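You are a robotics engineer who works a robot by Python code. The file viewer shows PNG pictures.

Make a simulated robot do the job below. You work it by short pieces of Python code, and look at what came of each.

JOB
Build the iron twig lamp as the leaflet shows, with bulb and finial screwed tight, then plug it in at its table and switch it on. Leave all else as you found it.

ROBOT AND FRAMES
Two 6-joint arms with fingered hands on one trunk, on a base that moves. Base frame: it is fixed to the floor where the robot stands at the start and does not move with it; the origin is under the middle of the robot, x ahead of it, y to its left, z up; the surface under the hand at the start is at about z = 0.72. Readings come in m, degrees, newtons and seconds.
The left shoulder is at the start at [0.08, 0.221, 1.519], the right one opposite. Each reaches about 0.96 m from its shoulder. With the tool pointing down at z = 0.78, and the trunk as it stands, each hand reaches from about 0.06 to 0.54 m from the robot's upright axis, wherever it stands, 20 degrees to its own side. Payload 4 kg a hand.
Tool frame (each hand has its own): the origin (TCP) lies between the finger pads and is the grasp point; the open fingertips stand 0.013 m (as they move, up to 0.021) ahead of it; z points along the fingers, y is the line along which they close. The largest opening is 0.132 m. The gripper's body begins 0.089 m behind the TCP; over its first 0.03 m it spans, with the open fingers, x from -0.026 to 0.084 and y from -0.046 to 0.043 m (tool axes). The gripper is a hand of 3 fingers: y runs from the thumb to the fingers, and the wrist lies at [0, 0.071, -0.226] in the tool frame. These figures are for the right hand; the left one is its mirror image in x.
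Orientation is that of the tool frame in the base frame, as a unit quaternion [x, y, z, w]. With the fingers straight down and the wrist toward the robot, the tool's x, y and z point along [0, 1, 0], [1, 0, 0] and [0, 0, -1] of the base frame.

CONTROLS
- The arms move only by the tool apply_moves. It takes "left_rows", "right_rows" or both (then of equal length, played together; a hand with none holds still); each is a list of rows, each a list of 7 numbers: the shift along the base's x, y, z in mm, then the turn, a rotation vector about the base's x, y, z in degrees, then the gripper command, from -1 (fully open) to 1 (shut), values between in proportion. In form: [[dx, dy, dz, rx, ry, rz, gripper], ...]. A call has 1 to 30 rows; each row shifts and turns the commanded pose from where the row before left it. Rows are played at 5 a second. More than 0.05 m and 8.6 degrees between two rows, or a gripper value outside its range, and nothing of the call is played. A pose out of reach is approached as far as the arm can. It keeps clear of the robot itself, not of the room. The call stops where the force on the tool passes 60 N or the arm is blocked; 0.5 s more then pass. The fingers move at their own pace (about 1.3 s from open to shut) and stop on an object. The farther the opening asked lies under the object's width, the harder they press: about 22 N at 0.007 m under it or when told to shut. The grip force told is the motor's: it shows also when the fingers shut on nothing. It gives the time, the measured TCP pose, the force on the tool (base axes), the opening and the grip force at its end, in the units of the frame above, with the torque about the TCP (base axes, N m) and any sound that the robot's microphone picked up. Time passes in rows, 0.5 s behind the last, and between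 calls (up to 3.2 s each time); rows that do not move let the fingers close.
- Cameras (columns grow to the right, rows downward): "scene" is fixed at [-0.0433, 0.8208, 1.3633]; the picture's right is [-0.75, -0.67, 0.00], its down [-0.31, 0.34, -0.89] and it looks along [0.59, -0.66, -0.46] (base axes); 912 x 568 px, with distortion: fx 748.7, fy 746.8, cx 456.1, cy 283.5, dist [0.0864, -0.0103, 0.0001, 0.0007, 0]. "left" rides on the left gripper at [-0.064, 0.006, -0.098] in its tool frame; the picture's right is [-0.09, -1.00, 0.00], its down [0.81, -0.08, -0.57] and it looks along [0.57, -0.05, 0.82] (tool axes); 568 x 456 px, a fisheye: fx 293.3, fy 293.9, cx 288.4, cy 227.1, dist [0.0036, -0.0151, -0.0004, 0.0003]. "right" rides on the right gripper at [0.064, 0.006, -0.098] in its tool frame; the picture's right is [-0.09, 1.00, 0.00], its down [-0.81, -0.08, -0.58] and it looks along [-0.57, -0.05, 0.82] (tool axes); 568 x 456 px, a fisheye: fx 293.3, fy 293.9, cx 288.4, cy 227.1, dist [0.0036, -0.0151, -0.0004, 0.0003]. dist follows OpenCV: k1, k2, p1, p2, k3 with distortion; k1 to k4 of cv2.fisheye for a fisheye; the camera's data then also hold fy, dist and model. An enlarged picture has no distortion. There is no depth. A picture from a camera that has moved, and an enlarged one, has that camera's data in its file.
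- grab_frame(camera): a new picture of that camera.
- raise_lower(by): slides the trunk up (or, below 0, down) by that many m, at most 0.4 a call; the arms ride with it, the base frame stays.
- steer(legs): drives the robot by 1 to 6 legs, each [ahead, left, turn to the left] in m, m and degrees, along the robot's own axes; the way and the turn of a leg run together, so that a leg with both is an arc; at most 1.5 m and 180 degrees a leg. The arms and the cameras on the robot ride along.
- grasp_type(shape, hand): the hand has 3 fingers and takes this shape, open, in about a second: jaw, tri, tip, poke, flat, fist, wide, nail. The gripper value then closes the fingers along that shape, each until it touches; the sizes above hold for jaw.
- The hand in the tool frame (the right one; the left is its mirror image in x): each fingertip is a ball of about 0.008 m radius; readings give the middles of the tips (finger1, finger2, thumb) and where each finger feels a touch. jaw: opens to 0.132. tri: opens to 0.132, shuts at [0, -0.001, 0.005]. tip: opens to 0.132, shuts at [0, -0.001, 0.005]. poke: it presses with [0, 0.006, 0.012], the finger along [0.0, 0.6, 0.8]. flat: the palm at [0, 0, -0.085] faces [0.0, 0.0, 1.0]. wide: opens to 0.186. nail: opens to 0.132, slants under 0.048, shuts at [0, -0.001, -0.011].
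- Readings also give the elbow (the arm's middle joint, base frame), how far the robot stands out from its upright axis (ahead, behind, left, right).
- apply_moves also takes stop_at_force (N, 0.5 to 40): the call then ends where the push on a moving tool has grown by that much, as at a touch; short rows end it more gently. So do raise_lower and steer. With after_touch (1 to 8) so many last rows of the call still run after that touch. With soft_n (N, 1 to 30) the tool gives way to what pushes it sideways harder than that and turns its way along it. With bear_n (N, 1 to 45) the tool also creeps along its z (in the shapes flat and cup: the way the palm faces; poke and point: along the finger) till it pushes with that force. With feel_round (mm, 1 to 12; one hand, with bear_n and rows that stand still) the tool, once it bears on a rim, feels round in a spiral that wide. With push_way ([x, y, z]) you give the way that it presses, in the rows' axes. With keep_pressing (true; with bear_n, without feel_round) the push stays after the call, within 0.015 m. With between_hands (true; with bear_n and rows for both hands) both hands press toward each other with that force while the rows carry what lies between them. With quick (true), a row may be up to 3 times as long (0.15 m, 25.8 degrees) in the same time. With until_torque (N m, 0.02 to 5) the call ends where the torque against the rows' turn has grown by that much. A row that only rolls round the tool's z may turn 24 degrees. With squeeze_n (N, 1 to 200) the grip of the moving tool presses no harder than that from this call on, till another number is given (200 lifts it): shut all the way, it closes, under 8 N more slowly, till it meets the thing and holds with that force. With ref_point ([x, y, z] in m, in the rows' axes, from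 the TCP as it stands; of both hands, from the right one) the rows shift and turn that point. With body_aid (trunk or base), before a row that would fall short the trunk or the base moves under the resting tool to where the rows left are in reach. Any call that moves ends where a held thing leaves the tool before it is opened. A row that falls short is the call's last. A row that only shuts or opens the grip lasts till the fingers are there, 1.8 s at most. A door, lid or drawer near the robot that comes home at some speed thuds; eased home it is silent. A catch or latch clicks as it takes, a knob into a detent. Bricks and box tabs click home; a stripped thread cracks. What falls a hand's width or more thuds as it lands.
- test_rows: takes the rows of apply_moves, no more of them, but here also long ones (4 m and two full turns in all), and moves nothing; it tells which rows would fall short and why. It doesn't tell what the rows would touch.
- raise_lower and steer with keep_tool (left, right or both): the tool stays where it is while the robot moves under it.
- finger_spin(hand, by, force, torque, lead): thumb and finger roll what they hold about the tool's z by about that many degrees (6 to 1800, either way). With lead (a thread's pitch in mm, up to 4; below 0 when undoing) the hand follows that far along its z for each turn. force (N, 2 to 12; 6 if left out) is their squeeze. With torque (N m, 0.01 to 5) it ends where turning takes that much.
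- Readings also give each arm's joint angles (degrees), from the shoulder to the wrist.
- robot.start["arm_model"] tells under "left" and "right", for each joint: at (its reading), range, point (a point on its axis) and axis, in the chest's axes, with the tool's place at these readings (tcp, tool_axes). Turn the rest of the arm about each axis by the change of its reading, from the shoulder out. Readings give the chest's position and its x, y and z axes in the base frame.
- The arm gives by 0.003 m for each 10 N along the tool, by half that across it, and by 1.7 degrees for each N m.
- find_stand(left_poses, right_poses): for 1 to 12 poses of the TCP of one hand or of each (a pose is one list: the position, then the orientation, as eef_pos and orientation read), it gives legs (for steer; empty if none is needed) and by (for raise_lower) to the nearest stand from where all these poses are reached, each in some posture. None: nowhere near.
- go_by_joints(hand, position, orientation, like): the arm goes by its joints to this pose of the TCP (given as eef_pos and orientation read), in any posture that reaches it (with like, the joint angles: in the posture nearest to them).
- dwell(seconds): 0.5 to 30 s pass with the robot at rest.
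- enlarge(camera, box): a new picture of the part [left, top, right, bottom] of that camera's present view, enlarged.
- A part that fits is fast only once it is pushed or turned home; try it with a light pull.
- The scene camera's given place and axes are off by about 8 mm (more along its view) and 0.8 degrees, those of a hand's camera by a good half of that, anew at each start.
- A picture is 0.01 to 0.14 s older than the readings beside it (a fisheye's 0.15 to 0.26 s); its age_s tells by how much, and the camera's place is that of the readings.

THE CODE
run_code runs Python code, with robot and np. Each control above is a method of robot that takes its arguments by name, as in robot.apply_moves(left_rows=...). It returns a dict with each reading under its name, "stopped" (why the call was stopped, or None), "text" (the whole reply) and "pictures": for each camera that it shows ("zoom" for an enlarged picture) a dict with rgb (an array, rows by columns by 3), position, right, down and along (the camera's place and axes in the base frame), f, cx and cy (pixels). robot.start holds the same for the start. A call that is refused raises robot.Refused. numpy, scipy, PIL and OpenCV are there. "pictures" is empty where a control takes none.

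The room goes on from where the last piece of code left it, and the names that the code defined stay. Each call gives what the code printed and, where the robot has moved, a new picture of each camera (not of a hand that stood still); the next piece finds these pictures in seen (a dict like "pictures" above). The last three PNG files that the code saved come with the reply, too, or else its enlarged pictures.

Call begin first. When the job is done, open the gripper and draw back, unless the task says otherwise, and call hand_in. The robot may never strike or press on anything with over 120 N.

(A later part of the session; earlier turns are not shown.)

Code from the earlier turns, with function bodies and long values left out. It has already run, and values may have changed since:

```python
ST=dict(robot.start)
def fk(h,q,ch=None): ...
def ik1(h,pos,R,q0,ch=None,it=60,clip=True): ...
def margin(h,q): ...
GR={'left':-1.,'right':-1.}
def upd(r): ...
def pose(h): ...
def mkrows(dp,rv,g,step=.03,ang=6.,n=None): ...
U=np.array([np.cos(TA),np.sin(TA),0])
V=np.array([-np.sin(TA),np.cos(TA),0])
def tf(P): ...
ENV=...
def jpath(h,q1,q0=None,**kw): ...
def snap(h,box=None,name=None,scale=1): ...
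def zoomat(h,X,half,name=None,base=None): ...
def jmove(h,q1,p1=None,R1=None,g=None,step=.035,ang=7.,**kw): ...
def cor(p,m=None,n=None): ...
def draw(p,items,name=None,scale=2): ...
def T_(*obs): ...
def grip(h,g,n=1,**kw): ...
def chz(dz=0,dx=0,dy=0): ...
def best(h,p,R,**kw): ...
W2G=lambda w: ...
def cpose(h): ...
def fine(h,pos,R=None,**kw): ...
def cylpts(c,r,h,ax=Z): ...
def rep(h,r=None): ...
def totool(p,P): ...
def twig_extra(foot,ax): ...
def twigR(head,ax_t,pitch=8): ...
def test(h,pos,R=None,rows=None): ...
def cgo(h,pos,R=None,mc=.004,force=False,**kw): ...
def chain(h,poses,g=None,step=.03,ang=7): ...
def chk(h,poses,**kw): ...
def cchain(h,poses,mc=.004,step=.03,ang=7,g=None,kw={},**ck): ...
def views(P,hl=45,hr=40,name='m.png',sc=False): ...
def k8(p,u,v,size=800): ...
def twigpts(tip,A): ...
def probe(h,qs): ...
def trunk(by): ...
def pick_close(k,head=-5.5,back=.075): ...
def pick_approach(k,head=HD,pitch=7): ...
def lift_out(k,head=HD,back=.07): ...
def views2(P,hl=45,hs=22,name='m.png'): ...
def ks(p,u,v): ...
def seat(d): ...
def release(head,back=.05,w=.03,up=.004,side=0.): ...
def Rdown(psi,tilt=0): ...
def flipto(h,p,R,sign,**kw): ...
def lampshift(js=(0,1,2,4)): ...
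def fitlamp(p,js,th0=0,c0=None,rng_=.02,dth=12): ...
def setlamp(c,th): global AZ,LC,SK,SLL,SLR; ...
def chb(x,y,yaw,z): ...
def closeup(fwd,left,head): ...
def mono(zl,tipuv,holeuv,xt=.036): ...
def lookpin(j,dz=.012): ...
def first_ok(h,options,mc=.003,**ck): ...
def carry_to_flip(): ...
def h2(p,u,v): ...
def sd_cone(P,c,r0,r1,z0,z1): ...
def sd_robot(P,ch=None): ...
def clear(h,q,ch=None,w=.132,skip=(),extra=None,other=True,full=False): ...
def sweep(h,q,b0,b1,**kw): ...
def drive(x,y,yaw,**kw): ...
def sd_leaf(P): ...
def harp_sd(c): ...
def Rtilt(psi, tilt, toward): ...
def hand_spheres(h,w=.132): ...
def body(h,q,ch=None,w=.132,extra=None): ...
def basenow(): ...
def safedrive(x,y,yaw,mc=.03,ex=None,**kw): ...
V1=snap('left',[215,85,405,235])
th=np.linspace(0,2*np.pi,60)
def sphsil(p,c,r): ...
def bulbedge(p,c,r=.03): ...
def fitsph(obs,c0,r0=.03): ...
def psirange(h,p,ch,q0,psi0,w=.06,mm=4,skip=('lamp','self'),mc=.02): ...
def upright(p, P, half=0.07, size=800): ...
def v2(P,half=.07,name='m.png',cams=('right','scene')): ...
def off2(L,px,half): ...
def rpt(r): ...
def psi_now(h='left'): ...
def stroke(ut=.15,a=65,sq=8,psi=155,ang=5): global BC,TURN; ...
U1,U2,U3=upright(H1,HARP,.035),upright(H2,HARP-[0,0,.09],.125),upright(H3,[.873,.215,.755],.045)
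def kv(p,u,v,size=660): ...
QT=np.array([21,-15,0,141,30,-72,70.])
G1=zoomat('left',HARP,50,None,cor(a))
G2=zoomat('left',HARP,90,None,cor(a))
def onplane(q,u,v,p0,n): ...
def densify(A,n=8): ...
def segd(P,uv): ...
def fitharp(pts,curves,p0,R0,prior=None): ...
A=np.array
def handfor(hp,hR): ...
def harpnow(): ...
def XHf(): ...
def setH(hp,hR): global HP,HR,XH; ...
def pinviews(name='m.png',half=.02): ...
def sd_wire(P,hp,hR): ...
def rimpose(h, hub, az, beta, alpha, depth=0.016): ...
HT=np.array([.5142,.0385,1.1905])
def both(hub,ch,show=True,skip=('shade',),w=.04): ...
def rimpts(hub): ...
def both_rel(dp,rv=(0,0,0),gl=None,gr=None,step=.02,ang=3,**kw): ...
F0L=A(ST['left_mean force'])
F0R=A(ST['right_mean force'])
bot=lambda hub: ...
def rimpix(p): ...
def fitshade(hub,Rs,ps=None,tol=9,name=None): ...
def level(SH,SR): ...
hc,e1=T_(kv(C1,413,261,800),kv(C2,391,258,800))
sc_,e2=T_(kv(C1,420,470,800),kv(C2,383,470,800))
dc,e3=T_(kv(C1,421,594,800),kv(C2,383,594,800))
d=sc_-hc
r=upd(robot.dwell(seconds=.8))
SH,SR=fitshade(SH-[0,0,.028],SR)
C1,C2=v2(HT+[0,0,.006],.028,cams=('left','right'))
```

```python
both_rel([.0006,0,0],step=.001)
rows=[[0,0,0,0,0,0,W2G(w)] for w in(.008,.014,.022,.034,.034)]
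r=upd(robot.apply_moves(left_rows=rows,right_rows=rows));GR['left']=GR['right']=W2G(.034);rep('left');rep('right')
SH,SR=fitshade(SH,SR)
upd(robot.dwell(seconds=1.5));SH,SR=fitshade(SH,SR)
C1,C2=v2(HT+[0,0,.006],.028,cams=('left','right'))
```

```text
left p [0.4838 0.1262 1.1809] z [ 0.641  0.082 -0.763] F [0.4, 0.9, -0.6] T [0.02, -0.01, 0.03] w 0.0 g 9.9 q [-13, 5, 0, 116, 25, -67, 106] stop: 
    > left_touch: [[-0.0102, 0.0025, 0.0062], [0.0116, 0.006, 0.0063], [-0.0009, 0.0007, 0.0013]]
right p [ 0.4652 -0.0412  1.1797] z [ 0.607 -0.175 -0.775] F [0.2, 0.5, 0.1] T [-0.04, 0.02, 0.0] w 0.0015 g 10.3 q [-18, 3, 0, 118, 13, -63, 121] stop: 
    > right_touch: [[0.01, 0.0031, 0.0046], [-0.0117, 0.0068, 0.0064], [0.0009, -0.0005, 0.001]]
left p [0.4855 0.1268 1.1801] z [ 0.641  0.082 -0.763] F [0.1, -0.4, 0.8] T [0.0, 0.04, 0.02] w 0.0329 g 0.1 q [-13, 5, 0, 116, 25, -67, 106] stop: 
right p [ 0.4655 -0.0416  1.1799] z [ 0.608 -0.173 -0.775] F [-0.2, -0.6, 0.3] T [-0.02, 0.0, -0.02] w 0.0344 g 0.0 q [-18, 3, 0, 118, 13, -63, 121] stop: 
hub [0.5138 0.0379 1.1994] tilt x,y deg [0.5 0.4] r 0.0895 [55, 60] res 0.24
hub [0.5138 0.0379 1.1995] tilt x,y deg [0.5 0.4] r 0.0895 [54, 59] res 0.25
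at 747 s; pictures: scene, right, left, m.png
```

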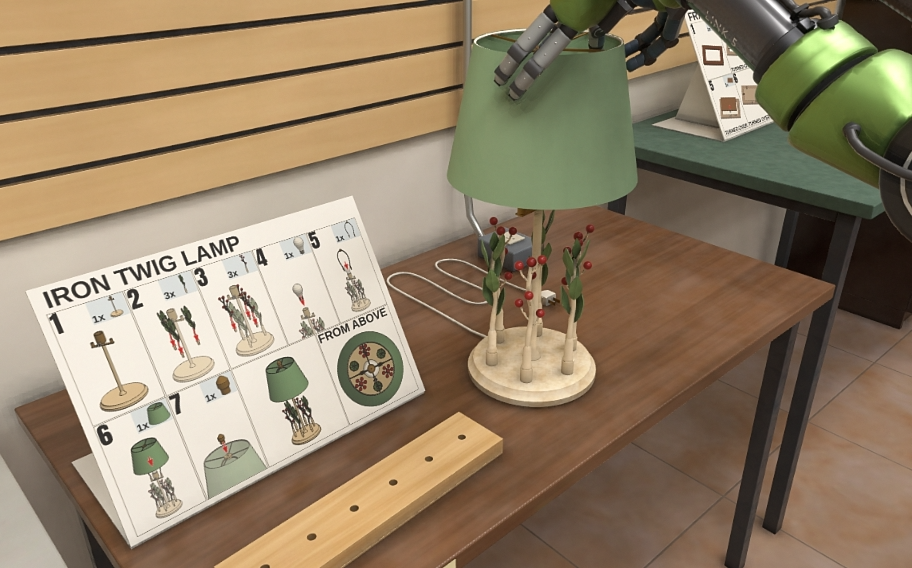

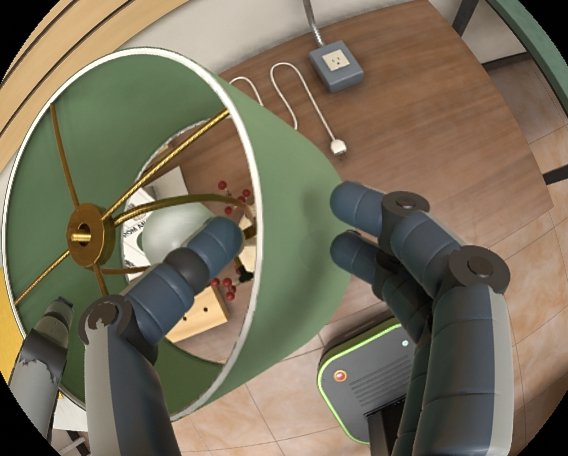

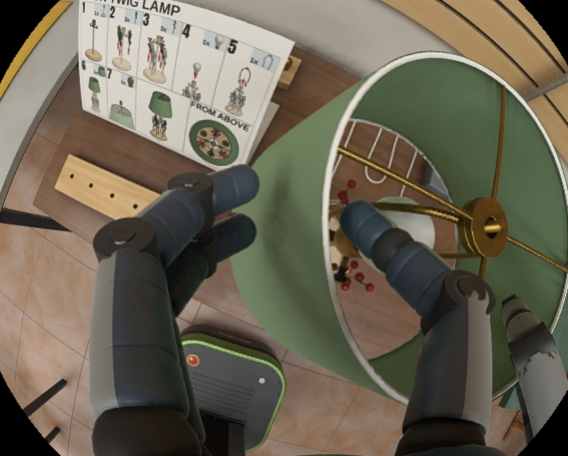

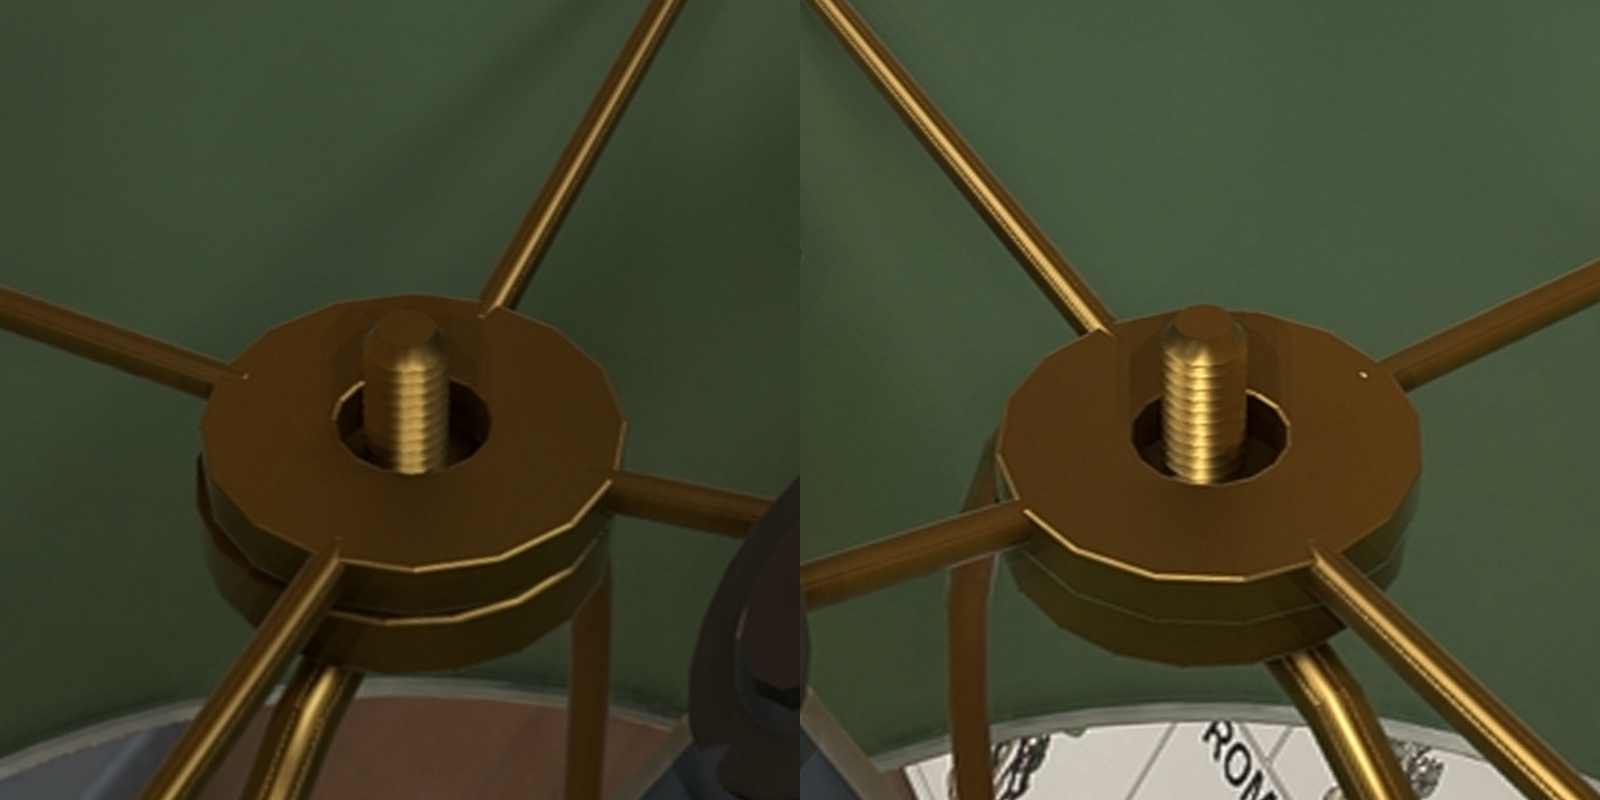

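```python
both_rel([0,0,.04],step=.008,stop_at_force=2.5)
both_rel([-.02,0,.06],step=.02)
SHL=np.r_[HT[:2],1.2]
ENV['shade']=lambda P:sd_cone(P,SHL,.127,.09,1.034,1.203)
SH,SR=fitshade(SH,SR)
q0=np.array(ST['left_joint angles'])
for b in[(-.03,-.11,0),(-.1,-.11,0),(-.15,-.11,0),(-.15,-.2,0)]:
    print(b,psirange('left',np.r_[HT[:2],1.24],chb(*b,1.58),np.array([0,20,0,110,25,-100,150.]),140,skip=('shade','harp','lbulb','lamp')))
print('fin',T_(kv(U3,460,222),k8(V1,605,566)),T_(kv(U3,460,222),kv(G1,706,582,852)),T_(kv(G2,604,354,852),kv(U3,460,222)))
for b in[(.16,.18,-8),(.16,.1,-5),(.16,.22,-12)]:
  for zc in(1.40,1.34):
    print(b,zc,psirange('left',A([.871,.192,.772]),chb(*b,zc),np.array([0,30,0,60,25,-60,140.]),135,skip=('board',),mc=.012,w=.045))
```

```text
left p [0.4843 0.1274 1.2219] z [ 0.641  0.082 -0.763] F [-0.4, -0.4, -0.8] T [0.01, 0.01, 0.03] w 0.0329 g 0.0 q [-13, 8, 0, 120, 24, -73, 109] stop: 
right p [ 0.4674 -0.0419  1.2203] z [ 0.608 -0.173 -0.775] F [-0.7, -0.8, 0.3] T [-0.01, -0.04, 0.0] w 0.0344 g 0.1 q [-18, 6, 0, 122, 12, -70, 122] stop: 
left p [0.4649 0.1269 1.2806] z [ 0.641  0.082 -0.763] F [-0.1, 0.0, -0.1] T [0.01, 0.0, -0.03] w 0.0329 g 0.2 q [-14, 11, 0, 128, 23, -83, 114] stop: 
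right p [ 0.4468 -0.0404  1.2786] z [ 0.608 -0.173 -0.775] F [-0.7, -0.3, -0.5] T [-0.01, -0.02, -0.02] w 0.0344 g 0.1 q [-19, 9, 0, 130, 11, -81, 126] stop: 
hub [0.5144 0.0385 1.199 ] tilt x,y deg [ 0.6 -0.3] r 0.0894 [67, 47] res 0.34
(-0.03, -0.11, 0) ([(115, 'lim', [-1, 22, 0, 114, 38, -111, 138]), (155, 'lim', [-6, 18, 0, 120, 12, -100, 167])], array([  -4.,   19.,    0.,  119.,   23., -103.,  156.]))
(-0.1, -0.11, 0) ([(105, 'lim', [0, 32, 0, 97, 41, -110, 127]), (155, 'lim', [-5, 26, 0, 106, 13, -94, 165])], array([ -3.,  27.,   0., 104.,  23., -97., 153.]))
(-0.15, -0.11, 0) ([(95, 'lim', [0, 40, 0, 81, 43, -110, 115]), (155, 'lim', [-5, 32, 0, 95, 13, -90, 164])], array([ -3.,  34.,   0.,  93.,  23., -93., 151.]))
(-0.15, -0.2, 0) ([(105, 'lim', [9, 39, 0, 82, 43, -110, 116]), (165, 'lim', [4, 32, 0, 96, 12, -90, 165])], array([  7.,  34.,   0.,  92.,  28., -96., 144.]))
fin (array([0.8673, 0.1905, 0.7811]), [2.1, 2.1]) (array([0.8695, 0.19  , 0.7814]), [0.1, 0.1]) (array([0.8694, 0.1897, 0.7816]), [0.1, 0.1])
(0.16, 0.18, -8) 1.4 ([(135, 'col', [-7, 37, 0, 38, 29, -43, 134]), (135, 'col', [-7, 37, 0, 38, 29, -43, 134])], array([ -7.,  37.,   0.,  38.,  29., -43., 134.]))
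(0.16, 0.18, -8) 1.34 ([(135, 'col', [-7, 33, 0, 56, 23, -55, 142]), (135, 'col', [-7, 33, 0, 56, 23, -55, 142])], array([ -7.,  33.,   0.,  56.,  23., -55., 142.]))
(0.16, 0.1, -5) 1.4 ([(135, 'col', [-2, 36, 0, 40, 33, -47, 126]), (135, 'col', [-2, 36, 0, 40, 33, -47, 126])], array([ -2.,  36.,   0.,  40.,  33., -47., 126.]))
(0.16, 0.1, -5) 1.34 ([(135, 'col', [-2, 32, 0, 57, 28, -58, 134]), (135, 'col', [-2, 32, 0, 57, 28, -58, 134])], array([ -2.,  32.,   0.,  57.,  28., -58., 134.]))
(0.16, 0.22, -12) 1.4 ([(135, 'col', [-6, 35, 0, 41, 26, -42, 139]), (135, 'col', [-6, 35, 0, 41, 26, -42, 139])], array([ -6.,  35.,   0.,  41.,  26., -42., 139.]))
(0.16, 0.22, -12) 1.34 ([(135, 'col', [-6, 32, 0, 57, 21, -54, 146]), (135, 'col', [-6, 32, 0, 57, 21, -54, 146])], array([ -6.,  32.,   0.,  57.,  21., -54., 146.]))
at 751 s; pictures: scene, right, left
```

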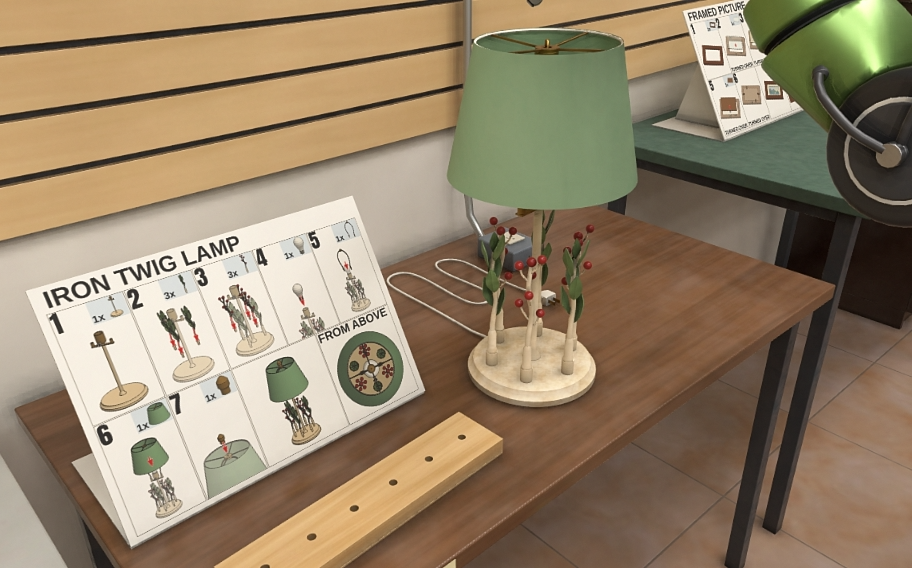

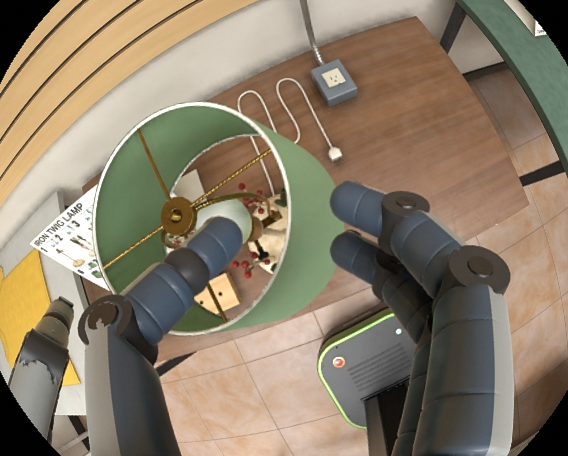

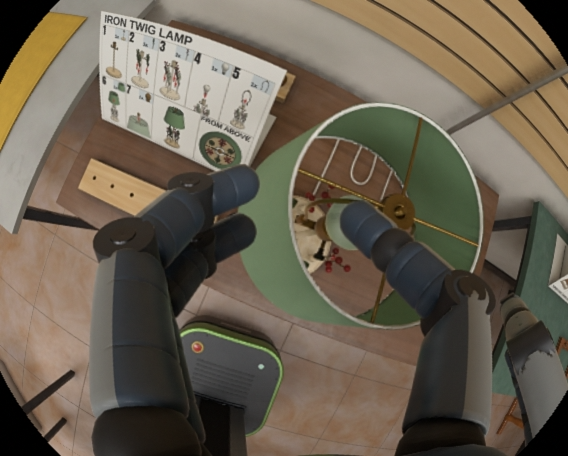

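```python
FIN=A([.8694,.1898,.765]);res=[]
for h in('left','right'):
  for bx in(.10,.16):
    for by in np.arange(-.3,.5,.1):
      for yaw in(-25,-10,5,20):
        for zc in(1.46,1.40,1.34):
          ch=chb(bx,by,yaw,zc)
          for psi in((120,135,150) if h=='left' else (210,225,240)):
            q,ok=ik1(h,FIN+[0,0,.005],Rdown(psi),A([0,30,0,60,25,-60,140.]),ch)
            if ok and margin(h,q)>6:
                c=clear(h,q,ch=ch,w=.045,skip=('board',),other=False)
                res.append((c[0],c[1],h,bx,round(by,2),yaw,zc,psi,q.round().tolist()))
res.sort(key=lambda r:-r[0])
for h in('left','right'):
    for r in [r for r in res if r[2]==h][:14]:print(r)
q,ok=ik1('left',FIN+[0,0,.005],Rdown(135),A([0,30,0,60,25,-60,140.]),chb(.16,.18,-8,1.4));print(clear('left',q,ch=chb(.16,.18,-8,1.4),w=.045,other=False,full=True))
```

```text
(-0.004, 'leaflet', 'left', 0.16, np.float64(0.3), -25, 1.46, 135, [0.0, 40.0, 0.0, 20.0, 31.0, -25.0, 135.0])
(-0.005, 'leaflet', 'left', 0.16, np.float64(0.0), -10, 1.46, 135, [14.0, 40.0, 0.0, 20.0, 47.0, -41.0, 100.0])
(-0.005, 'leaflet', 'left', 0.16, np.float64(0.2), -25, 1.46, 120, [12.0, 30.0, 0.0, 38.0, 40.0, -47.0, 110.0])
(-0.009, 'leaflet', 'left', 0.1, np.float64(0.0), -25, 1.46, 150, [31.0, 42.0, 0.0, 16.0, 45.0, -32.0, 111.0])
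(-0.009, 'leaflet', 'left', 0.1, np.float64(0.2), -25, 1.4, 120, [13.0, 41.0, 0.0, 30.0, 39.0, -49.0, 111.0])
(-0.009, 'shade', 'left', 0.16, np.float64(0.0), -25, 1.46, 120, [34.0, 28.0, 0.0, 41.0, 43.0, -61.0, 92.0])
(-0.009, 'leaflet', 'left', 0.16, np.float64(0.1), -25, 1.46, 120, [23.0, 27.0, 0.0, 44.0, 42.0, -55.0, 102.0])
(-0.011, 'leaflet', 'left', 0.1, np.float64(0.1), -25, 1.46, 150, [21.0, 40.0, 0.0, 19.0, 37.0, -27.0, 126.0])
(-0.011, 'leaflet', 'left', 0.16, np.float64(0.2), -10, 1.4, 120, [-5.0, 40.0, 0.0, 32.0, 38.0, -48.0, 116.0])
(-0.012, 'leaflet', 'left', 0.1, np.float64(0.0), -25, 1.4, 120, [33.0, 38.0, 0.0, 35.0, 42.0, -63.0, 96.0])
(-0.012, 'leaflet', 'left', 0.16, np.float64(0.2), 5, 1.34, 135, [-22.0, 53.0, 0.0, 16.0, 30.0, -37.0, 133.0])
(-0.013, 'leaflet', 'left', 0.16, np.float64(0.2), -25, 1.46, 135, [11.0, 27.0, 0.0, 44.0, 31.0, -39.0, 131.0])
(-0.014, 'leaflet', 'left', 0.1, np.float64(0.1), -25, 1.4, 120, [23.0, 36.0, 0.0, 38.0, 40.0, -58.0, 105.0])
(-0.014, 'leaflet', 'left', 0.1, np.float64(0.2), -10, 1.34, 135, [-5.0, 50.0, 0.0, 22.0, 29.0, -41.0, 133.0])
(-0.022, 'shade', 'right', 0.16, np.float64(0.4), 20, 1.46, 210, [27.0, 25.0, 0.0, 47.0, 34.0, -44.0, 124.0])
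(-0.025, 'leaflet', 'right', 0.16, np.float64(0.4), 20, 1.34, 210, [27.0, 20.0, 0.0, 76.0, 25.0, -64.0, 138.0])
(-0.026, 'shade', 'right', 0.16, np.float64(0.4), 20, 1.46, 225, [29.0, 28.0, 0.0, 42.0, 41.0, -52.0, 105.0])
(-0.026, 'shade', 'right', 0.16, np.float64(0.4), 20, 1.46, 240, [30.0, 33.0, 0.0, 33.0, 45.0, -59.0, 89.0])
(-0.03, 'shade', 'right', 0.1, np.float64(0.4), 20, 1.4, 210, [26.0, 34.0, 0.0, 42.0, 31.0, -47.0, 128.0])
(-0.03, 'shade', 'right', 0.1, np.float64(0.4), 20, 1.4, 240, [29.0, 47.0, 0.0, 18.0, 45.0, -58.0, 89.0])
(-0.03, 'shade', 'right', 0.16, np.float64(0.4), 20, 1.34, 225, [29.0, 22.0, 0.0, 72.0, 33.0, -71.0, 122.0])
(-0.034, 'shade', 'right', 0.1, np.float64(0.4), 20, 1.4, 225, [28.0, 38.0, 0.0, 35.0, 39.0, -54.0, 109.0])
(-0.034, 'shade', 'right', 0.16, np.float64(0.4), 20, 1.4, 210, [27.0, 21.0, 0.0, 64.0, 28.0, -55.0, 132.0])
(-0.039, 'shade', 'right', 0.16, np.float64(0.4), 20, 1.4, 225, [29.0, 23.0, 0.0, 60.0, 36.0, -62.0, 115.0])
(-0.04, 'shade', 'right', 0.1, np.float64(0.4), 20, 1.34, 210, [26.0, 31.0, 0.0, 58.0, 27.0, -58.0, 136.0])
(-0.042, 'shade', 'right', 0.16, np.float64(0.4), 20, 1.4, 240, [30.0, 27.0, 0.0, 55.0, 40.0, -71.0, 100.0])
(-0.042, 'shade', 'right', 0.16, np.float64(0.4), 20, 1.34, 240, [30.0, 25.0, 0.0, 68.0, 38.0, -79.0, 108.0])
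(-0.047, 'shade', 'right', 0.1, np.float64(0.4), 20, 1.34, 225, [28.0, 33.0, 0.0, 54.0, 34.0, -65.0, 119.0])
{'table': 0.037, 'wall': 0.03, 'leaflet': -0.015, 'board': 0.01}
at 751 s; pictures: none, as the robot has not moved
```

```python
res=[]
seeds=[A([0,30,0,60,25,-60,140.]),A([0,30,0,60,-25,-60,-140.]),A([0,30,0,60,150,50,-20.]),A([0,30,0,60,-150,50,20.])]
for h in('left',):
  for bx in(.16,.19):
    for by in (0,.1,.2,.3):
      for yaw in(-25,-12,0):
        for zc in(1.47,1.43,1.38):
          ch=chb(bx,by,yaw,zc)
          for psi in(100,110,120,200,215,230,250,270):
            q,ok=ik1(h,FIN+[0,0,.005],Rdown(psi),seeds[0 if psi<170 else 1],ch)
            if ok and margin(h,q)>6 and q[3]>22:
                c=clear(h,q,ch=ch,w=.045,skip=('board',),other=False)
                res.append((c[0],c[1],h,bx,round(by,2),yaw,zc,psi,q.round().tolist()))
res.sort(key=lambda r:-r[0])
for r in res[:14]:print(r)
print()
for r in [r for r in res if r[7]<170][:8]:print(r)
```

```text
(0.009, 'leaflet', 'left', 0.19, 0.3, -25, 1.47, 110, [2.0, 37.0, 0.0, 23.0, 46.0, -41.0, 103.0])
(0.008, 'leaflet', 'left', 0.19, 0.1, -12, 1.47, 110, [7.0, 38.0, 0.0, 23.0, 48.0, -52.0, 87.0])
(0.007, 'leaflet', 'left', 0.16, 0.2, -25, 1.47, 110, [13.0, 36.0, 0.0, 25.0, 47.0, -48.0, 94.0])
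(0.006, 'wall', 'left', 0.16, 0.1, -25, 1.47, 100, [24.0, 36.0, 0.0, 25.0, 46.0, -62.0, 78.0])
(0.006, 'leaflet', 'left', 0.16, 0.2, -25, 1.38, 270, [1.0, 45.0, 0.0, 27.0, -36.0, -90.0, -60.0])
(0.006, 'leaflet', 'left', 0.19, 0.1, -12, 1.43, 250, [-6.0, 38.0, 0.0, 29.0, -42.0, -72.0, -76.0])
(0.004, 'leaflet', 'left', 0.16, 0, -25, 1.47, 110, [35.0, 34.0, 0.0, 29.0, 45.0, -63.0, 80.0])
(0.004, 'shade', 'left', 0.16, 0.1, -25, 1.43, 270, [10.0, 40.0, 0.0, 26.0, -39.0, -81.0, -63.0])
(0.004, 'shade', 'left', 0.19, 0.1, -25, 1.47, 250, [9.0, 28.0, 0.0, 39.0, -43.0, -71.0, -78.0])
(0.001, 'leaflet', 'left', 0.16, 0.1, -12, 1.43, 230, [-5.0, 41.0, 0.0, 25.0, -45.0, -57.0, -91.0])
(0.001, 'leaflet', 'left', 0.19, 0, -25, 1.47, 100, [35.0, 28.0, 0.0, 40.0, 42.0, -73.0, 75.0])
(0.001, 'leaflet', 'left', 0.19, 0.2, -25, 1.47, 100, [13.0, 29.0, 0.0, 38.0, 44.0, -59.0, 91.0])
(0.001, 'leaflet', 'left', 0.19, 0.2, -12, 1.43, 100, [-2.0, 39.0, 0.0, 28.0, 44.0, -57.0, 93.0])
(0.001, 'leaflet', 'left', 0.19, 0.3, -25, 1.47, 120, [1.0, 33.0, 0.0, 30.0, 39.0, -36.0, 118.0])

(0.009, 'leaflet', 'left', 0.19, 0.3, -25, 1.47, 110, [2.0, 37.0, 0.0, 23.0, 46.0, -41.0, 103.0])
(0.008, 'leaflet', 'left', 0.19, 0.1, -12, 1.47, 110, [7.0, 38.0, 0.0, 23.0, 48.0, -52.0, 87.0])
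(0.007, 'leaflet', 'left', 0.16, 0.2, -25, 1.47, 110, [13.0, 36.0, 0.0, 25.0, 47.0, -48.0, 94.0])
(0.006, 'wall', 'left', 0.16, 0.1, -25, 1.47, 100, [24.0, 36.0, 0.0, 25.0, 46.0, -62.0, 78.0])
(0.004, 'leaflet', 'left', 0.16, 0, -25, 1.47, 110, [35.0, 34.0, 0.0, 29.0, 45.0, -63.0, 80.0])
(0.001, 'leaflet', 'left', 0.19, 0, -25, 1.47, 100, [35.0, 28.0, 0.0, 40.0, 42.0, -73.0, 75.0])
(0.001, 'leaflet', 'left', 0.19, 0.2, -25, 1.47, 100, [13.0, 29.0, 0.0, 38.0, 44.0, -59.0, 91.0])
(0.001, 'leaflet', 'left', 0.19, 0.2, -12, 1.43, 100, [-2.0, 39.0, 0.0, 28.0, 44.0, -57.0, 93.0])
at 751 s; pictures: none, as the robot has not moved
```

```python
res=[];import time;t0=time.time()
for bx,by,yaw in[(.17,.1,-12),(.17,.2,-22),(.17,.2,-10),(.17,.28,-25),(.17,.1,-22)]:
    for zc in(1.47,1.42):
        ch=chb(bx,by,yaw,zc)
        for psi in(110,125,140,155,170,185,200,220,240):
          for tilt,tw in[(8,0),(8,-45),(15,0),(15,-45),(15,-90),(22,0),(22,-45),(22,-90)]:
            R=Rtilt(psi,tilt,tw);p=FIN-R[:,2]*.005
            q,ok=ik1('left',p,R,seeds[0 if psi<175 else 1],ch,it=25)
            if ok and margin('left',q)>6 and q[3]>22:
                c=clear('left',q,ch=ch,w=.045,skip=('board','table2','table3','stand','plug','outlet','harp','lbulb','lamp'),other=False)
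                res.append((c[0],c[1],bx,by,yaw,zc,psi,tilt,tw,q.round().tolist()))
res.sort(key=lambda r:-r[0]);print(time.time()-t0)
for t in(8,15,22):
    for r in [r for r in res if r[7]==t][:7]:print(r)
    print()
```

```text
8.615288496017456
(0.017, 'leaflet', 0.17, 0.1, -22, 1.47, 220, 8, 0, [8.0, 38.0, 0.0, 23.0, -40.0, -51.0, -105.0])
(0.013, 'leaflet', 0.17, 0.2, -22, 1.47, 185, 8, 0, [1.0, 39.0, 0.0, 22.0, -25.0, -34.0, -137.0])
(0.012, 'leaflet', 0.17, 0.2, -22, 1.47, 140, 8, -45, [4.0, 37.0, 0.0, 26.0, 20.0, -34.0, 144.0])
(0.01, 'leaflet', 0.17, 0.2, -22, 1.47, 155, 8, 0, [5.0, 36.0, 0.0, 27.0, 13.0, -32.0, 164.0])
(0.009, 'leaflet', 0.17, 0.1, -22, 1.47, 125, 8, -45, [16.0, 33.0, 0.0, 33.0, 33.0, -50.0, 113.0])
(0.007, 'leaflet', 0.17, 0.1, -12, 1.42, 220, 8, 0, [-4.0, 42.0, 0.0, 25.0, -37.0, -56.0, -108.0])
(0.007, 'wall', 0.17, 0.1, -22, 1.47, 125, 8, 0, [19.0, 37.0, 0.0, 24.0, 42.0, -50.0, 106.0])

(0.013, 'wall', 0.17, 0.1, -22, 1.47, 140, 15, -45, [13.0, 37.0, 0.0, 26.0, 17.0, -42.0, 138.0])
(0.012, 'wall', 0.17, 0.1, -12, 1.42, 155, 15, 0, [4.0, 43.0, 0.0, 24.0, 18.0, -44.0, 155.0])
(0.012, 'wall', 0.17, 0.2, -22, 1.42, 200, 15, 0, [1.0, 42.0, 0.0, 26.0, -25.0, -53.0, -128.0])
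(0.012, 'leaflet', 0.17, 0.1, -22, 1.47, 155, 15, -45, [11.0, 34.0, 0.0, 31.0, 3.0, -39.0, 162.0])
(0.012, 'leaflet', 0.17, 0.1, -22, 1.47, 185, 15, -45, [7.0, 36.0, 0.0, 27.0, -30.0, -40.0, -145.0])
(0.011, 'leaflet', 0.17, 0.1, -22, 1.42, 220, 15, 0, [9.0, 37.0, 0.0, 34.0, -31.0, -64.0, -118.0])
(0.01, 'leaflet', 0.17, 0.1, -12, 1.42, 140, 15, -45, [1.0, 41.0, 0.0, 28.0, 15.0, -48.0, 142.0])

(0.007, 'wall', 0.17, 0.1, -22, 1.47, 110, 22, -90, [10.0, 34.0, 0.0, 32.0, 17.0, -51.0, 110.0])
(0.003, 'wall', 0.17, 0.1, -22, 1.42, 140, 22, -45, [11.0, 36.0, 0.0, 37.0, 9.0, -57.0, 146.0])
(0.001, 'leaflet', 0.17, 0.1, -12, 1.42, 110, 22, -90, [-2.0, 38.0, 0.0, 34.0, 15.0, -56.0, 114.0])
(0.0, 'leaflet', 0.17, 0.28, -25, 1.42, 125, 22, -90, [-5.0, 40.0, 0.0, 28.0, -1.0, -44.0, 152.0])
(0.0, 'leaflet', 0.17, 0.1, -22, 1.47, 125, 22, -90, [9.0, 29.0, 0.0, 39.0, 9.0, -44.0, 129.0])
(-0.0, 'shade', 0.17, 0.1, -22, 1.42, 185, 22, -45, [6.0, 36.0, 0.0, 36.0, -28.0, -55.0, -152.0])
(-0.002, 'leaflet', 0.17, 0.2, -22, 1.42, 110, 22, -90, [-0.0, 35.0, 0.0, 38.0, 12.0, -56.0, 124.0])
at 751 s; pictures: none, as the robot has not moved
```

```python
res=[];t0=time.time()
for bx,by,yaw in[(.15,-.1,10),(.15,-.2,20),(.15,-.25,35),(.15,-.1,25),(.15,-.15,40),(.15,0,30),(.15,-.05,45)]:
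    for zc in(1.3,1.2,1.1):
        ch=chb(bx,by,yaw,zc)
        for psi in(170,200,230,260,290):
          for tilt,tw in[(0,0),(12,-90),(25,-90),(25,-120),(40,-90),(40,-115),(55,-100)]:
            R=Rtilt(psi,tilt,tw);p=FIN-R[:,2]*.005
            for sd in (seeds[0],seeds[2]):
              q,ok=ik1('right',p,R,sd,ch,it=25)
              if ok and margin('right',q)>6 and q[3]>22:
                c=clear('right',q,ch=ch,w=.045,skip=('board','table3','stand','plug','harp','lbulb','lamp'),other=False)
                res.append((c[0],c[1],bx,by,yaw,zc,psi,tilt,tw,q.round().tolist()));break
res.sort(key=lambda r:-r[0]);print(time.time()-t0)
for t in(0,12,25,40,55):
    for r in [r for r in res if r[7]==t][:5]:print(r)
    print()
```

```text
11.96967887878418
(-0.002, 'twigs', 0.15, -0.15, 40, 1.1, 290, 0, 0, [4.0, 57.0, 0.0, 51.0, 38.0, -94.0, 113.0])
(-0.015, 'twigs', 0.15, -0.15, 40, 1.1, 260, 0, 0, [2.0, 50.0, 0.0, 63.0, 26.0, -83.0, 142.0])
(-0.027, 'twigs', 0.15, -0.1, 25, 1.1, 260, 0, 0, [-10.0, 56.0, 0.0, 51.0, 27.0, -79.0, 137.0])
(-0.027, 'shade', 0.15, -0.15, 40, 1.2, 260, 0, 0, [2.0, 46.0, 0.0, 54.0, 27.0, -71.0, 135.0])
(-0.034, 'shade', 0.15, -0.1, 25, 1.1, 290, 0, 0, [-9.0, 66.0, 0.0, 32.0, 39.0, -87.0, 106.0])

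(0.0, 'wall', 0.15, -0.25, 35, 1.1, 260, 12, -90, [-7.0, 63.0, 0.0, 35.0, 36.0, -60.0, 135.0])
(-0.0, 'wall', 0.15, -0.1, 25, 1.1, 290, 12, -90, [-6.0, 57.0, 0.0, 46.0, 49.0, -88.0, 105.0])
(0.0, 'wall', 0.15, -0.15, 40, 1.2, 260, 12, -90, [6.0, 40.0, 0.0, 62.0, 39.0, -67.0, 131.0])
(0.0, 'wall', 0.15, -0.15, 40, 1.1, 260, 12, -90, [6.0, 44.0, 0.0, 71.0, 36.0, -78.0, 140.0])
(-0.0, 'wall', 0.15, -0.15, 40, 1.1, 290, 12, -90, [7.0, 50.0, 0.0, 60.0, 49.0, -91.0, 111.0])

(0.024, 'table', 0.15, -0.2, 20, 1.1, 290, 25, -120, [-18.0, 63.0, 0.0, 31.0, 53.0, -65.0, 90.0])
(0.024, 'table', 0.15, -0.25, 35, 1.2, 290, 25, -120, [-5.0, 55.0, 0.0, 31.0, 55.0, -58.0, 84.0])
(0.024, 'table', 0.15, -0.25, 35, 1.1, 290, 25, -120, [-5.0, 54.0, 0.0, 49.0, 48.0, -69.0, 99.0])
(0.023, 'twigs', 0.15, -0.15, 40, 1.2, 290, 25, -120, [8.0, 35.0, 0.0, 68.0, 52.0, -75.0, 94.0])
(0.022, 'shade', 0.15, -0.2, 20, 1.2, 230, 25, -120, [-22.0, 50.0, 0.0, 39.0, 22.0, -26.0, 160.0])

(0.017, 'table', 0.15, -0.1, 10, 1.1, 290, 40, -115, [-18.0, 49.0, 0.0, 52.0, 67.0, -70.0, 80.0])
(0.017, 'table', 0.15, -0.2, 20, 1.1, 290, 40, -115, [-15.0, 52.0, 0.0, 47.0, 66.0, -63.0, 81.0])
(0.017, 'table', 0.15, -0.25, 35, 1.2, 200, 40, -115, [-12.0, 35.0, 0.0, 59.0, 156.0, 24.0, 53.0])
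(0.017, 'table', 0.15, -0.25, 35, 1.2, 290, 40, -115, [-3.0, 45.0, 0.0, 43.0, 71.0, -56.0, 70.0])
(0.017, 'table', 0.15, -0.25, 35, 1.1, 290, 40, -115, [-3.0, 45.0, 0.0, 60.0, 62.0, -63.0, 88.0])

(0.024, 'wall', 0.15, -0.25, 35, 1.3, 170, 55, -100, [-8.0, 42.0, 0.0, 28.0, 128.0, 10.0, 121.0])
(0.016, 'table', 0.15, -0.1, 10, 1.2, 200, 55, -100, [-20.0, 36.0, 0.0, 51.0, 62.0, -17.0, 162.0])
(0.016, 'table', 0.15, -0.1, 25, 1.3, 200, 55, -100, [-5.0, 28.0, 0.0, 48.0, 101.0, -16.0, 121.0])
(0.016, 'table', 0.15, -0.15, 40, 1.3, 200, 55, -100, [8.0, 21.0, 0.0, 59.0, 87.0, -13.0, 136.0])
(0.01, 'table', 0.15, -0.1, 10, 1.2, 230, 55, -100, [-18.0, 40.0, 0.0, 40.0, 105.0, -35.0, 97.0])
at 751 s; pictures: none, as the robot has not moved
```

```python
p,R=pose('right');cgo('right',p+[-.03,-.12,.02],R)
print(jpath('right',QT));assert jpath('right',QT)[0]>.04;jmove('right',QT)
QLS=A([15,27,0,100,31,-98,140.]);print(jpath('left',QLS),fk('left',QLS)[0]);
p,R=pose('left');cgo('left',p+[0,.14,.0],R)
print(jpath('left',QLS));assert jpath('left',QLS)[0]>.04;jmove('left',QLS)
from scipy.optimize import minimize
def fobj(x,tilt=0):
    ch=chb(.18,x[0]/100,x[1],x[2]/100);R=Rtilt(x[3],tilt,-30);q,ok=ik1('left',FIN-R[:,2]*.005,R,seeds[0],ch,it=40)
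    if not ok:return 1
    return -clear('left',q,ch=ch,w=.045,skip=('board','table2','table3','stand','plug','outlet','harp','lbulb','lamp'),other=False)[0]+max(0,24-q[3])*.003+max(0,-26-x[1])*.003
for tilt in(0,5,9):
    s=minimize(fobj,[20,-22,146,120],args=(tilt,),method='Nelder-Mead',options=dict(maxfev=300));print(tilt,s.x.round(1),s.fun)
```

```text
check {'ok': True, 'clear': (0.04, 'arm'), 'margin': np.float64(8.5), 'jump': 2, 'q': array([  1.3,   6.1,   0. , 138.5,  27.5, -90.1, 115.6])}
right p [ 0.4173 -0.1603  1.3003] z [ 0.608 -0.171 -0.775] F [-0.1, 0.0, -0.2] T [-0.01, 0.0, 0.01] w 0.0344 g 0.1 q [1, 6, 0, 140, 28, -91, 116] stop: 
(0.112, 'shade')
right p [ 0.3683 -0.3164  1.2581] z [ 0.747 -0.497 -0.441] F [-0.5, 0.8, 0.0] T [0.0, 0.01, 0.01] w 0.0343 g 0.2 q [22, -16, 0, 142, 30, -72, 69] stop: 
(0.038, 'shade') [0.4844 0.3505 1.2108]
  check {'ok': True, 'clear': (0.068, 'shade'), 'margin': np.float64(18.8), 'jump': 2, 'q': array([  8.5,  10.8,   0. , 127.5,  40.3, -90.9, 101.7])}
left p [0.464  0.2667 1.2817] z [ 0.641  0.079 -0.763] F [0.2, 0.5, 0.1] T [0.01, -0.01, 0.02] w 0.0329 g 0.0 q [8, 10, 0, 129, 41, -91, 102] stop: 
(0.099, 'shade')
left p [0.4843 0.3503 1.2117] z [ 0.004  0.004 -1.   ] F [0.9, -0.3, -0.2] T [-0.02, 0.0, 0.01] w 0.0329 g 0.1 q [15, 27, 0, 101, 31, -99, 140] stop: 
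0 [ 21.6 -21.8 148.3 117.1] -0.008
5 [ 20.3 -22.3 147.  119.9] -0.009
9 [ 19.9 -21.1 146.7 133.7] -0.014
at 758 s; pictures: scene, right, left
```

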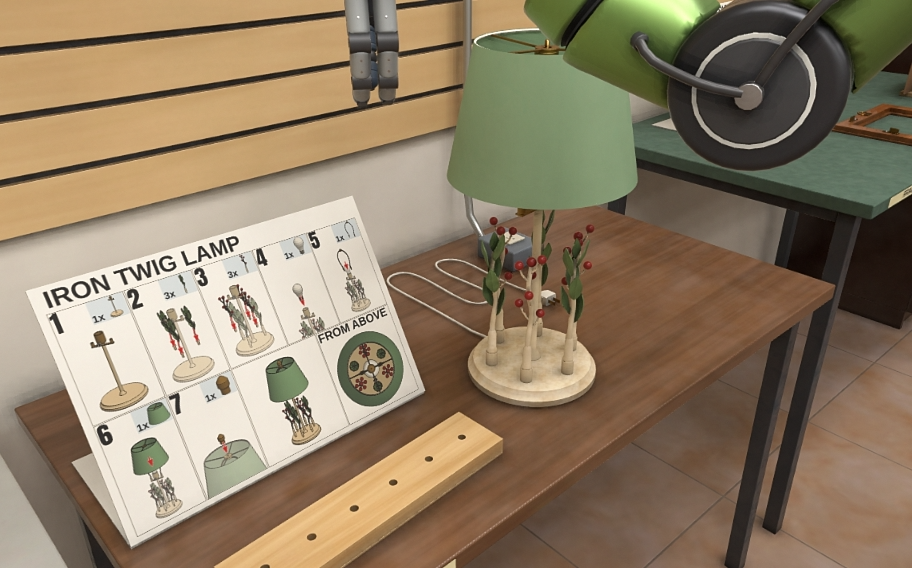

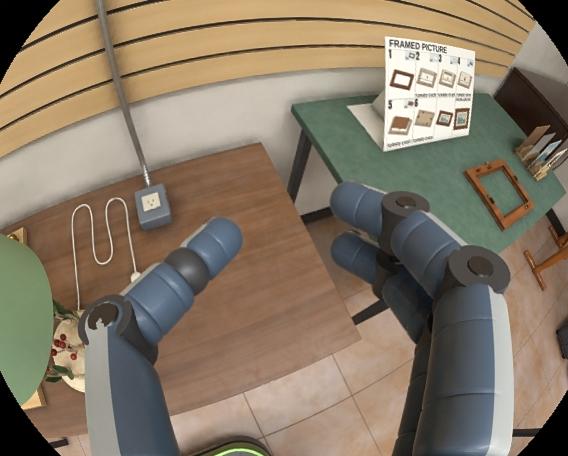

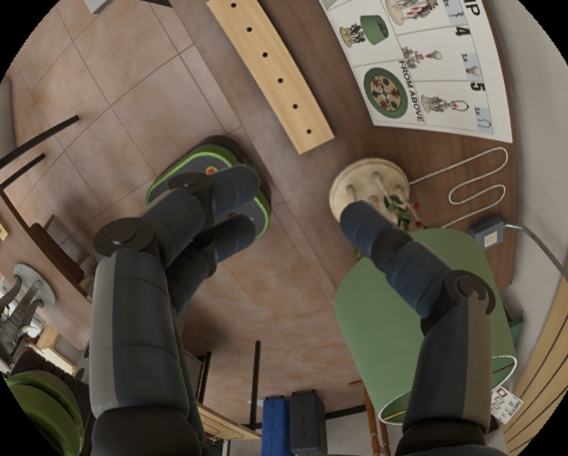

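```python
p,R=pose('left');cgo('left',p+[-.04,0,0],R)
safedrive(.03,.21,0);b=basenow();safedrive(b[0],b[1],-22);safedrive(.175,.21,-22)
print(clear('left',ST['left_joint angles'],w=.045,full=True),clear('right',ST['right_joint angles'],w=.045,full=True))
print(clear('left',ST['left_joint angles'],ch=chz(-.1),w=.045,full=True),clear('right',ST['right_joint angles'],ch=chz(-.1),w=.045,full=True))
```

```text
check {'ok': True, 'clear': (0.181, 'shade'), 'margin': np.float64(13.1), 'jump': 1, 'q': array([  16.1,   22.2,    0. ,  108.4,   31.6, -101.9,  141.2])}
left p [0.4467 0.3496 1.2117] z [ 0.011  0.005 -1.   ] F [-0.6, -0.3, -0.8] T [-0.01, -0.05, -0.05] w 0.0329 g 0.0 q [16, 22, 0, 109, 32, -102, 141] stop: 
left (0.18, 'shade')
right (0.059, 'shade')
drive None [0.0298, 0.2171, 0.2] [0.0318, 0.2169, 1.5752]
left (0.178, 'shade')
right (0.056, 'shade')
drive None [0.0348, 0.2195, -22.0] [0.0331, 0.2161, 1.5753]
left (0.077, 'wall')
right (0.163, 'shade')
drive None [0.1697, 0.207, -22.3] [0.1744, 0.2071, 1.5746]
{'wall': 0.077} {}
{'wall': 0.077} {}
at 765 s; pictures: scene, right, left
```

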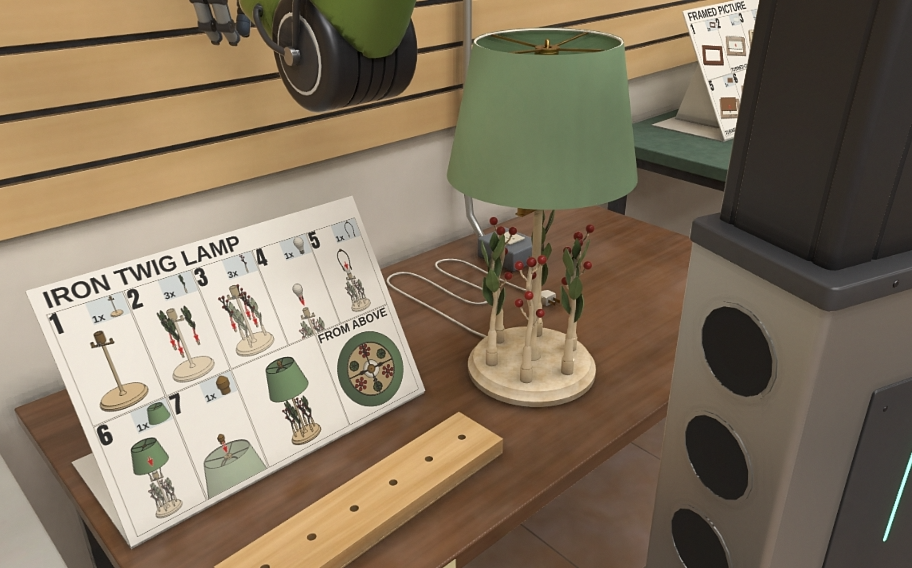

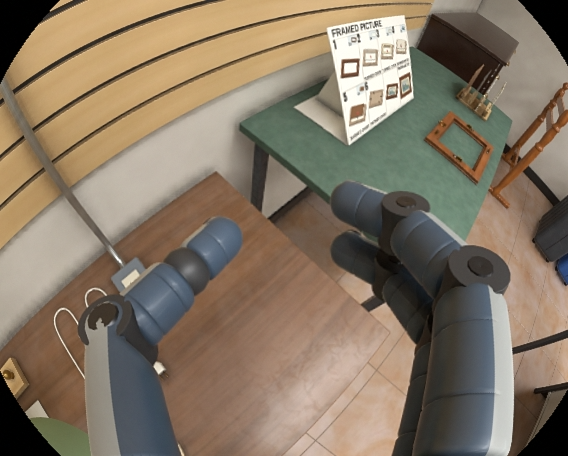

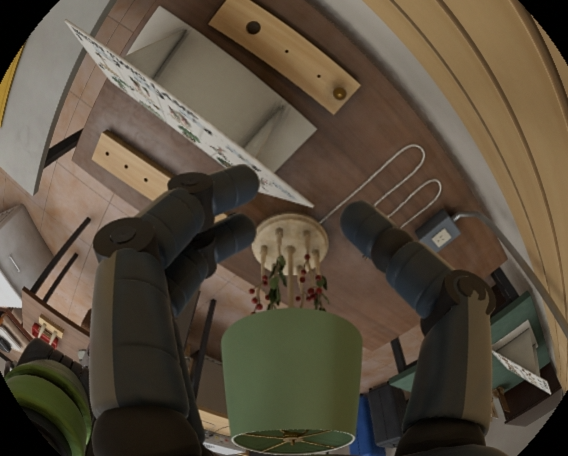

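```python
r=upd(robot.raise_lower(by=-.11));print(ST['chest position'],r['stopped'])
Rf=Rdown(117);grip('left',W2G(.042),1)
cgo('left',FIN+[0,0,.11],Rf,step=.025)
q,ok=ik1('left',FIN+[0,0,.005],Rf,ST['left_joint angles']);print(ok,q.round(),clear('left',q,w=.042,full=True))
print(robot.test_rows(left_rows=mkrows(A([0,0,-.105]),np.zeros(3),GR['left'],.015,3,None))['text'])
P,rr=body('left',ST['left_joint angles'],w=.042)
z=snap('scene',[100,0,500,260]);q_=cor(z)
lc=A([.722*U[:2]+v*V[:2] for v in np.linspace(.245,.5,30)]);lc=np.c_[lc,np.full(30,.985)]
draw(z,[(q_,sphsil(q_,c,r_),(255,0,0)) for c,r_ in zip(P[-22:],rr[-22:])]+[(q_,lc,(0,0,255))],'m.png',1.6)
a=snap('left');F1=zoomat('left',FIN,35,None,cor(a));draw(F1,[(cor(F1),np.vstack([FIN+.0125*np.c_[np.cos(th),np.sin(th),0*th],FIN+[0,0,.0165]]),(255,0,0))],'a.png',1.3)
```

```text
[0.1755, 0.2075, 1.4664] None
  check {'ok': True, 'clear': (0.015, 'wall'), 'margin': np.float64(16.4), 'jump': 5, 'q': array([  7.9,  23.3,   0. ,  66.7,  32.1, -65. , 124.1])}
left p [0.8687 0.1876 0.8747] z [-0.004 -0.001 -1.   ] F [-0.4, -0.2, 0.1] T [0.01, -0.05, 0.01] w 0.0409 g 0.2 q [8, 22, 0, 69, 32, -66, 125] stop: 
True [  8.  31.   0.  36.  42. -46. 107.] {'table': 0.037, 'wall': 0.015, 'leaflet': -0.003, 'board': 0.008}
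every row is in reach
left fingertips at the last pose, as now bent (base frame): [[0.867, 0.22, 0.764], [0.845, 0.209, 0.764], [0.883, 0.162, 0.766]]
at 770 s; pictures: scene, right, left, m.png, a.png
```

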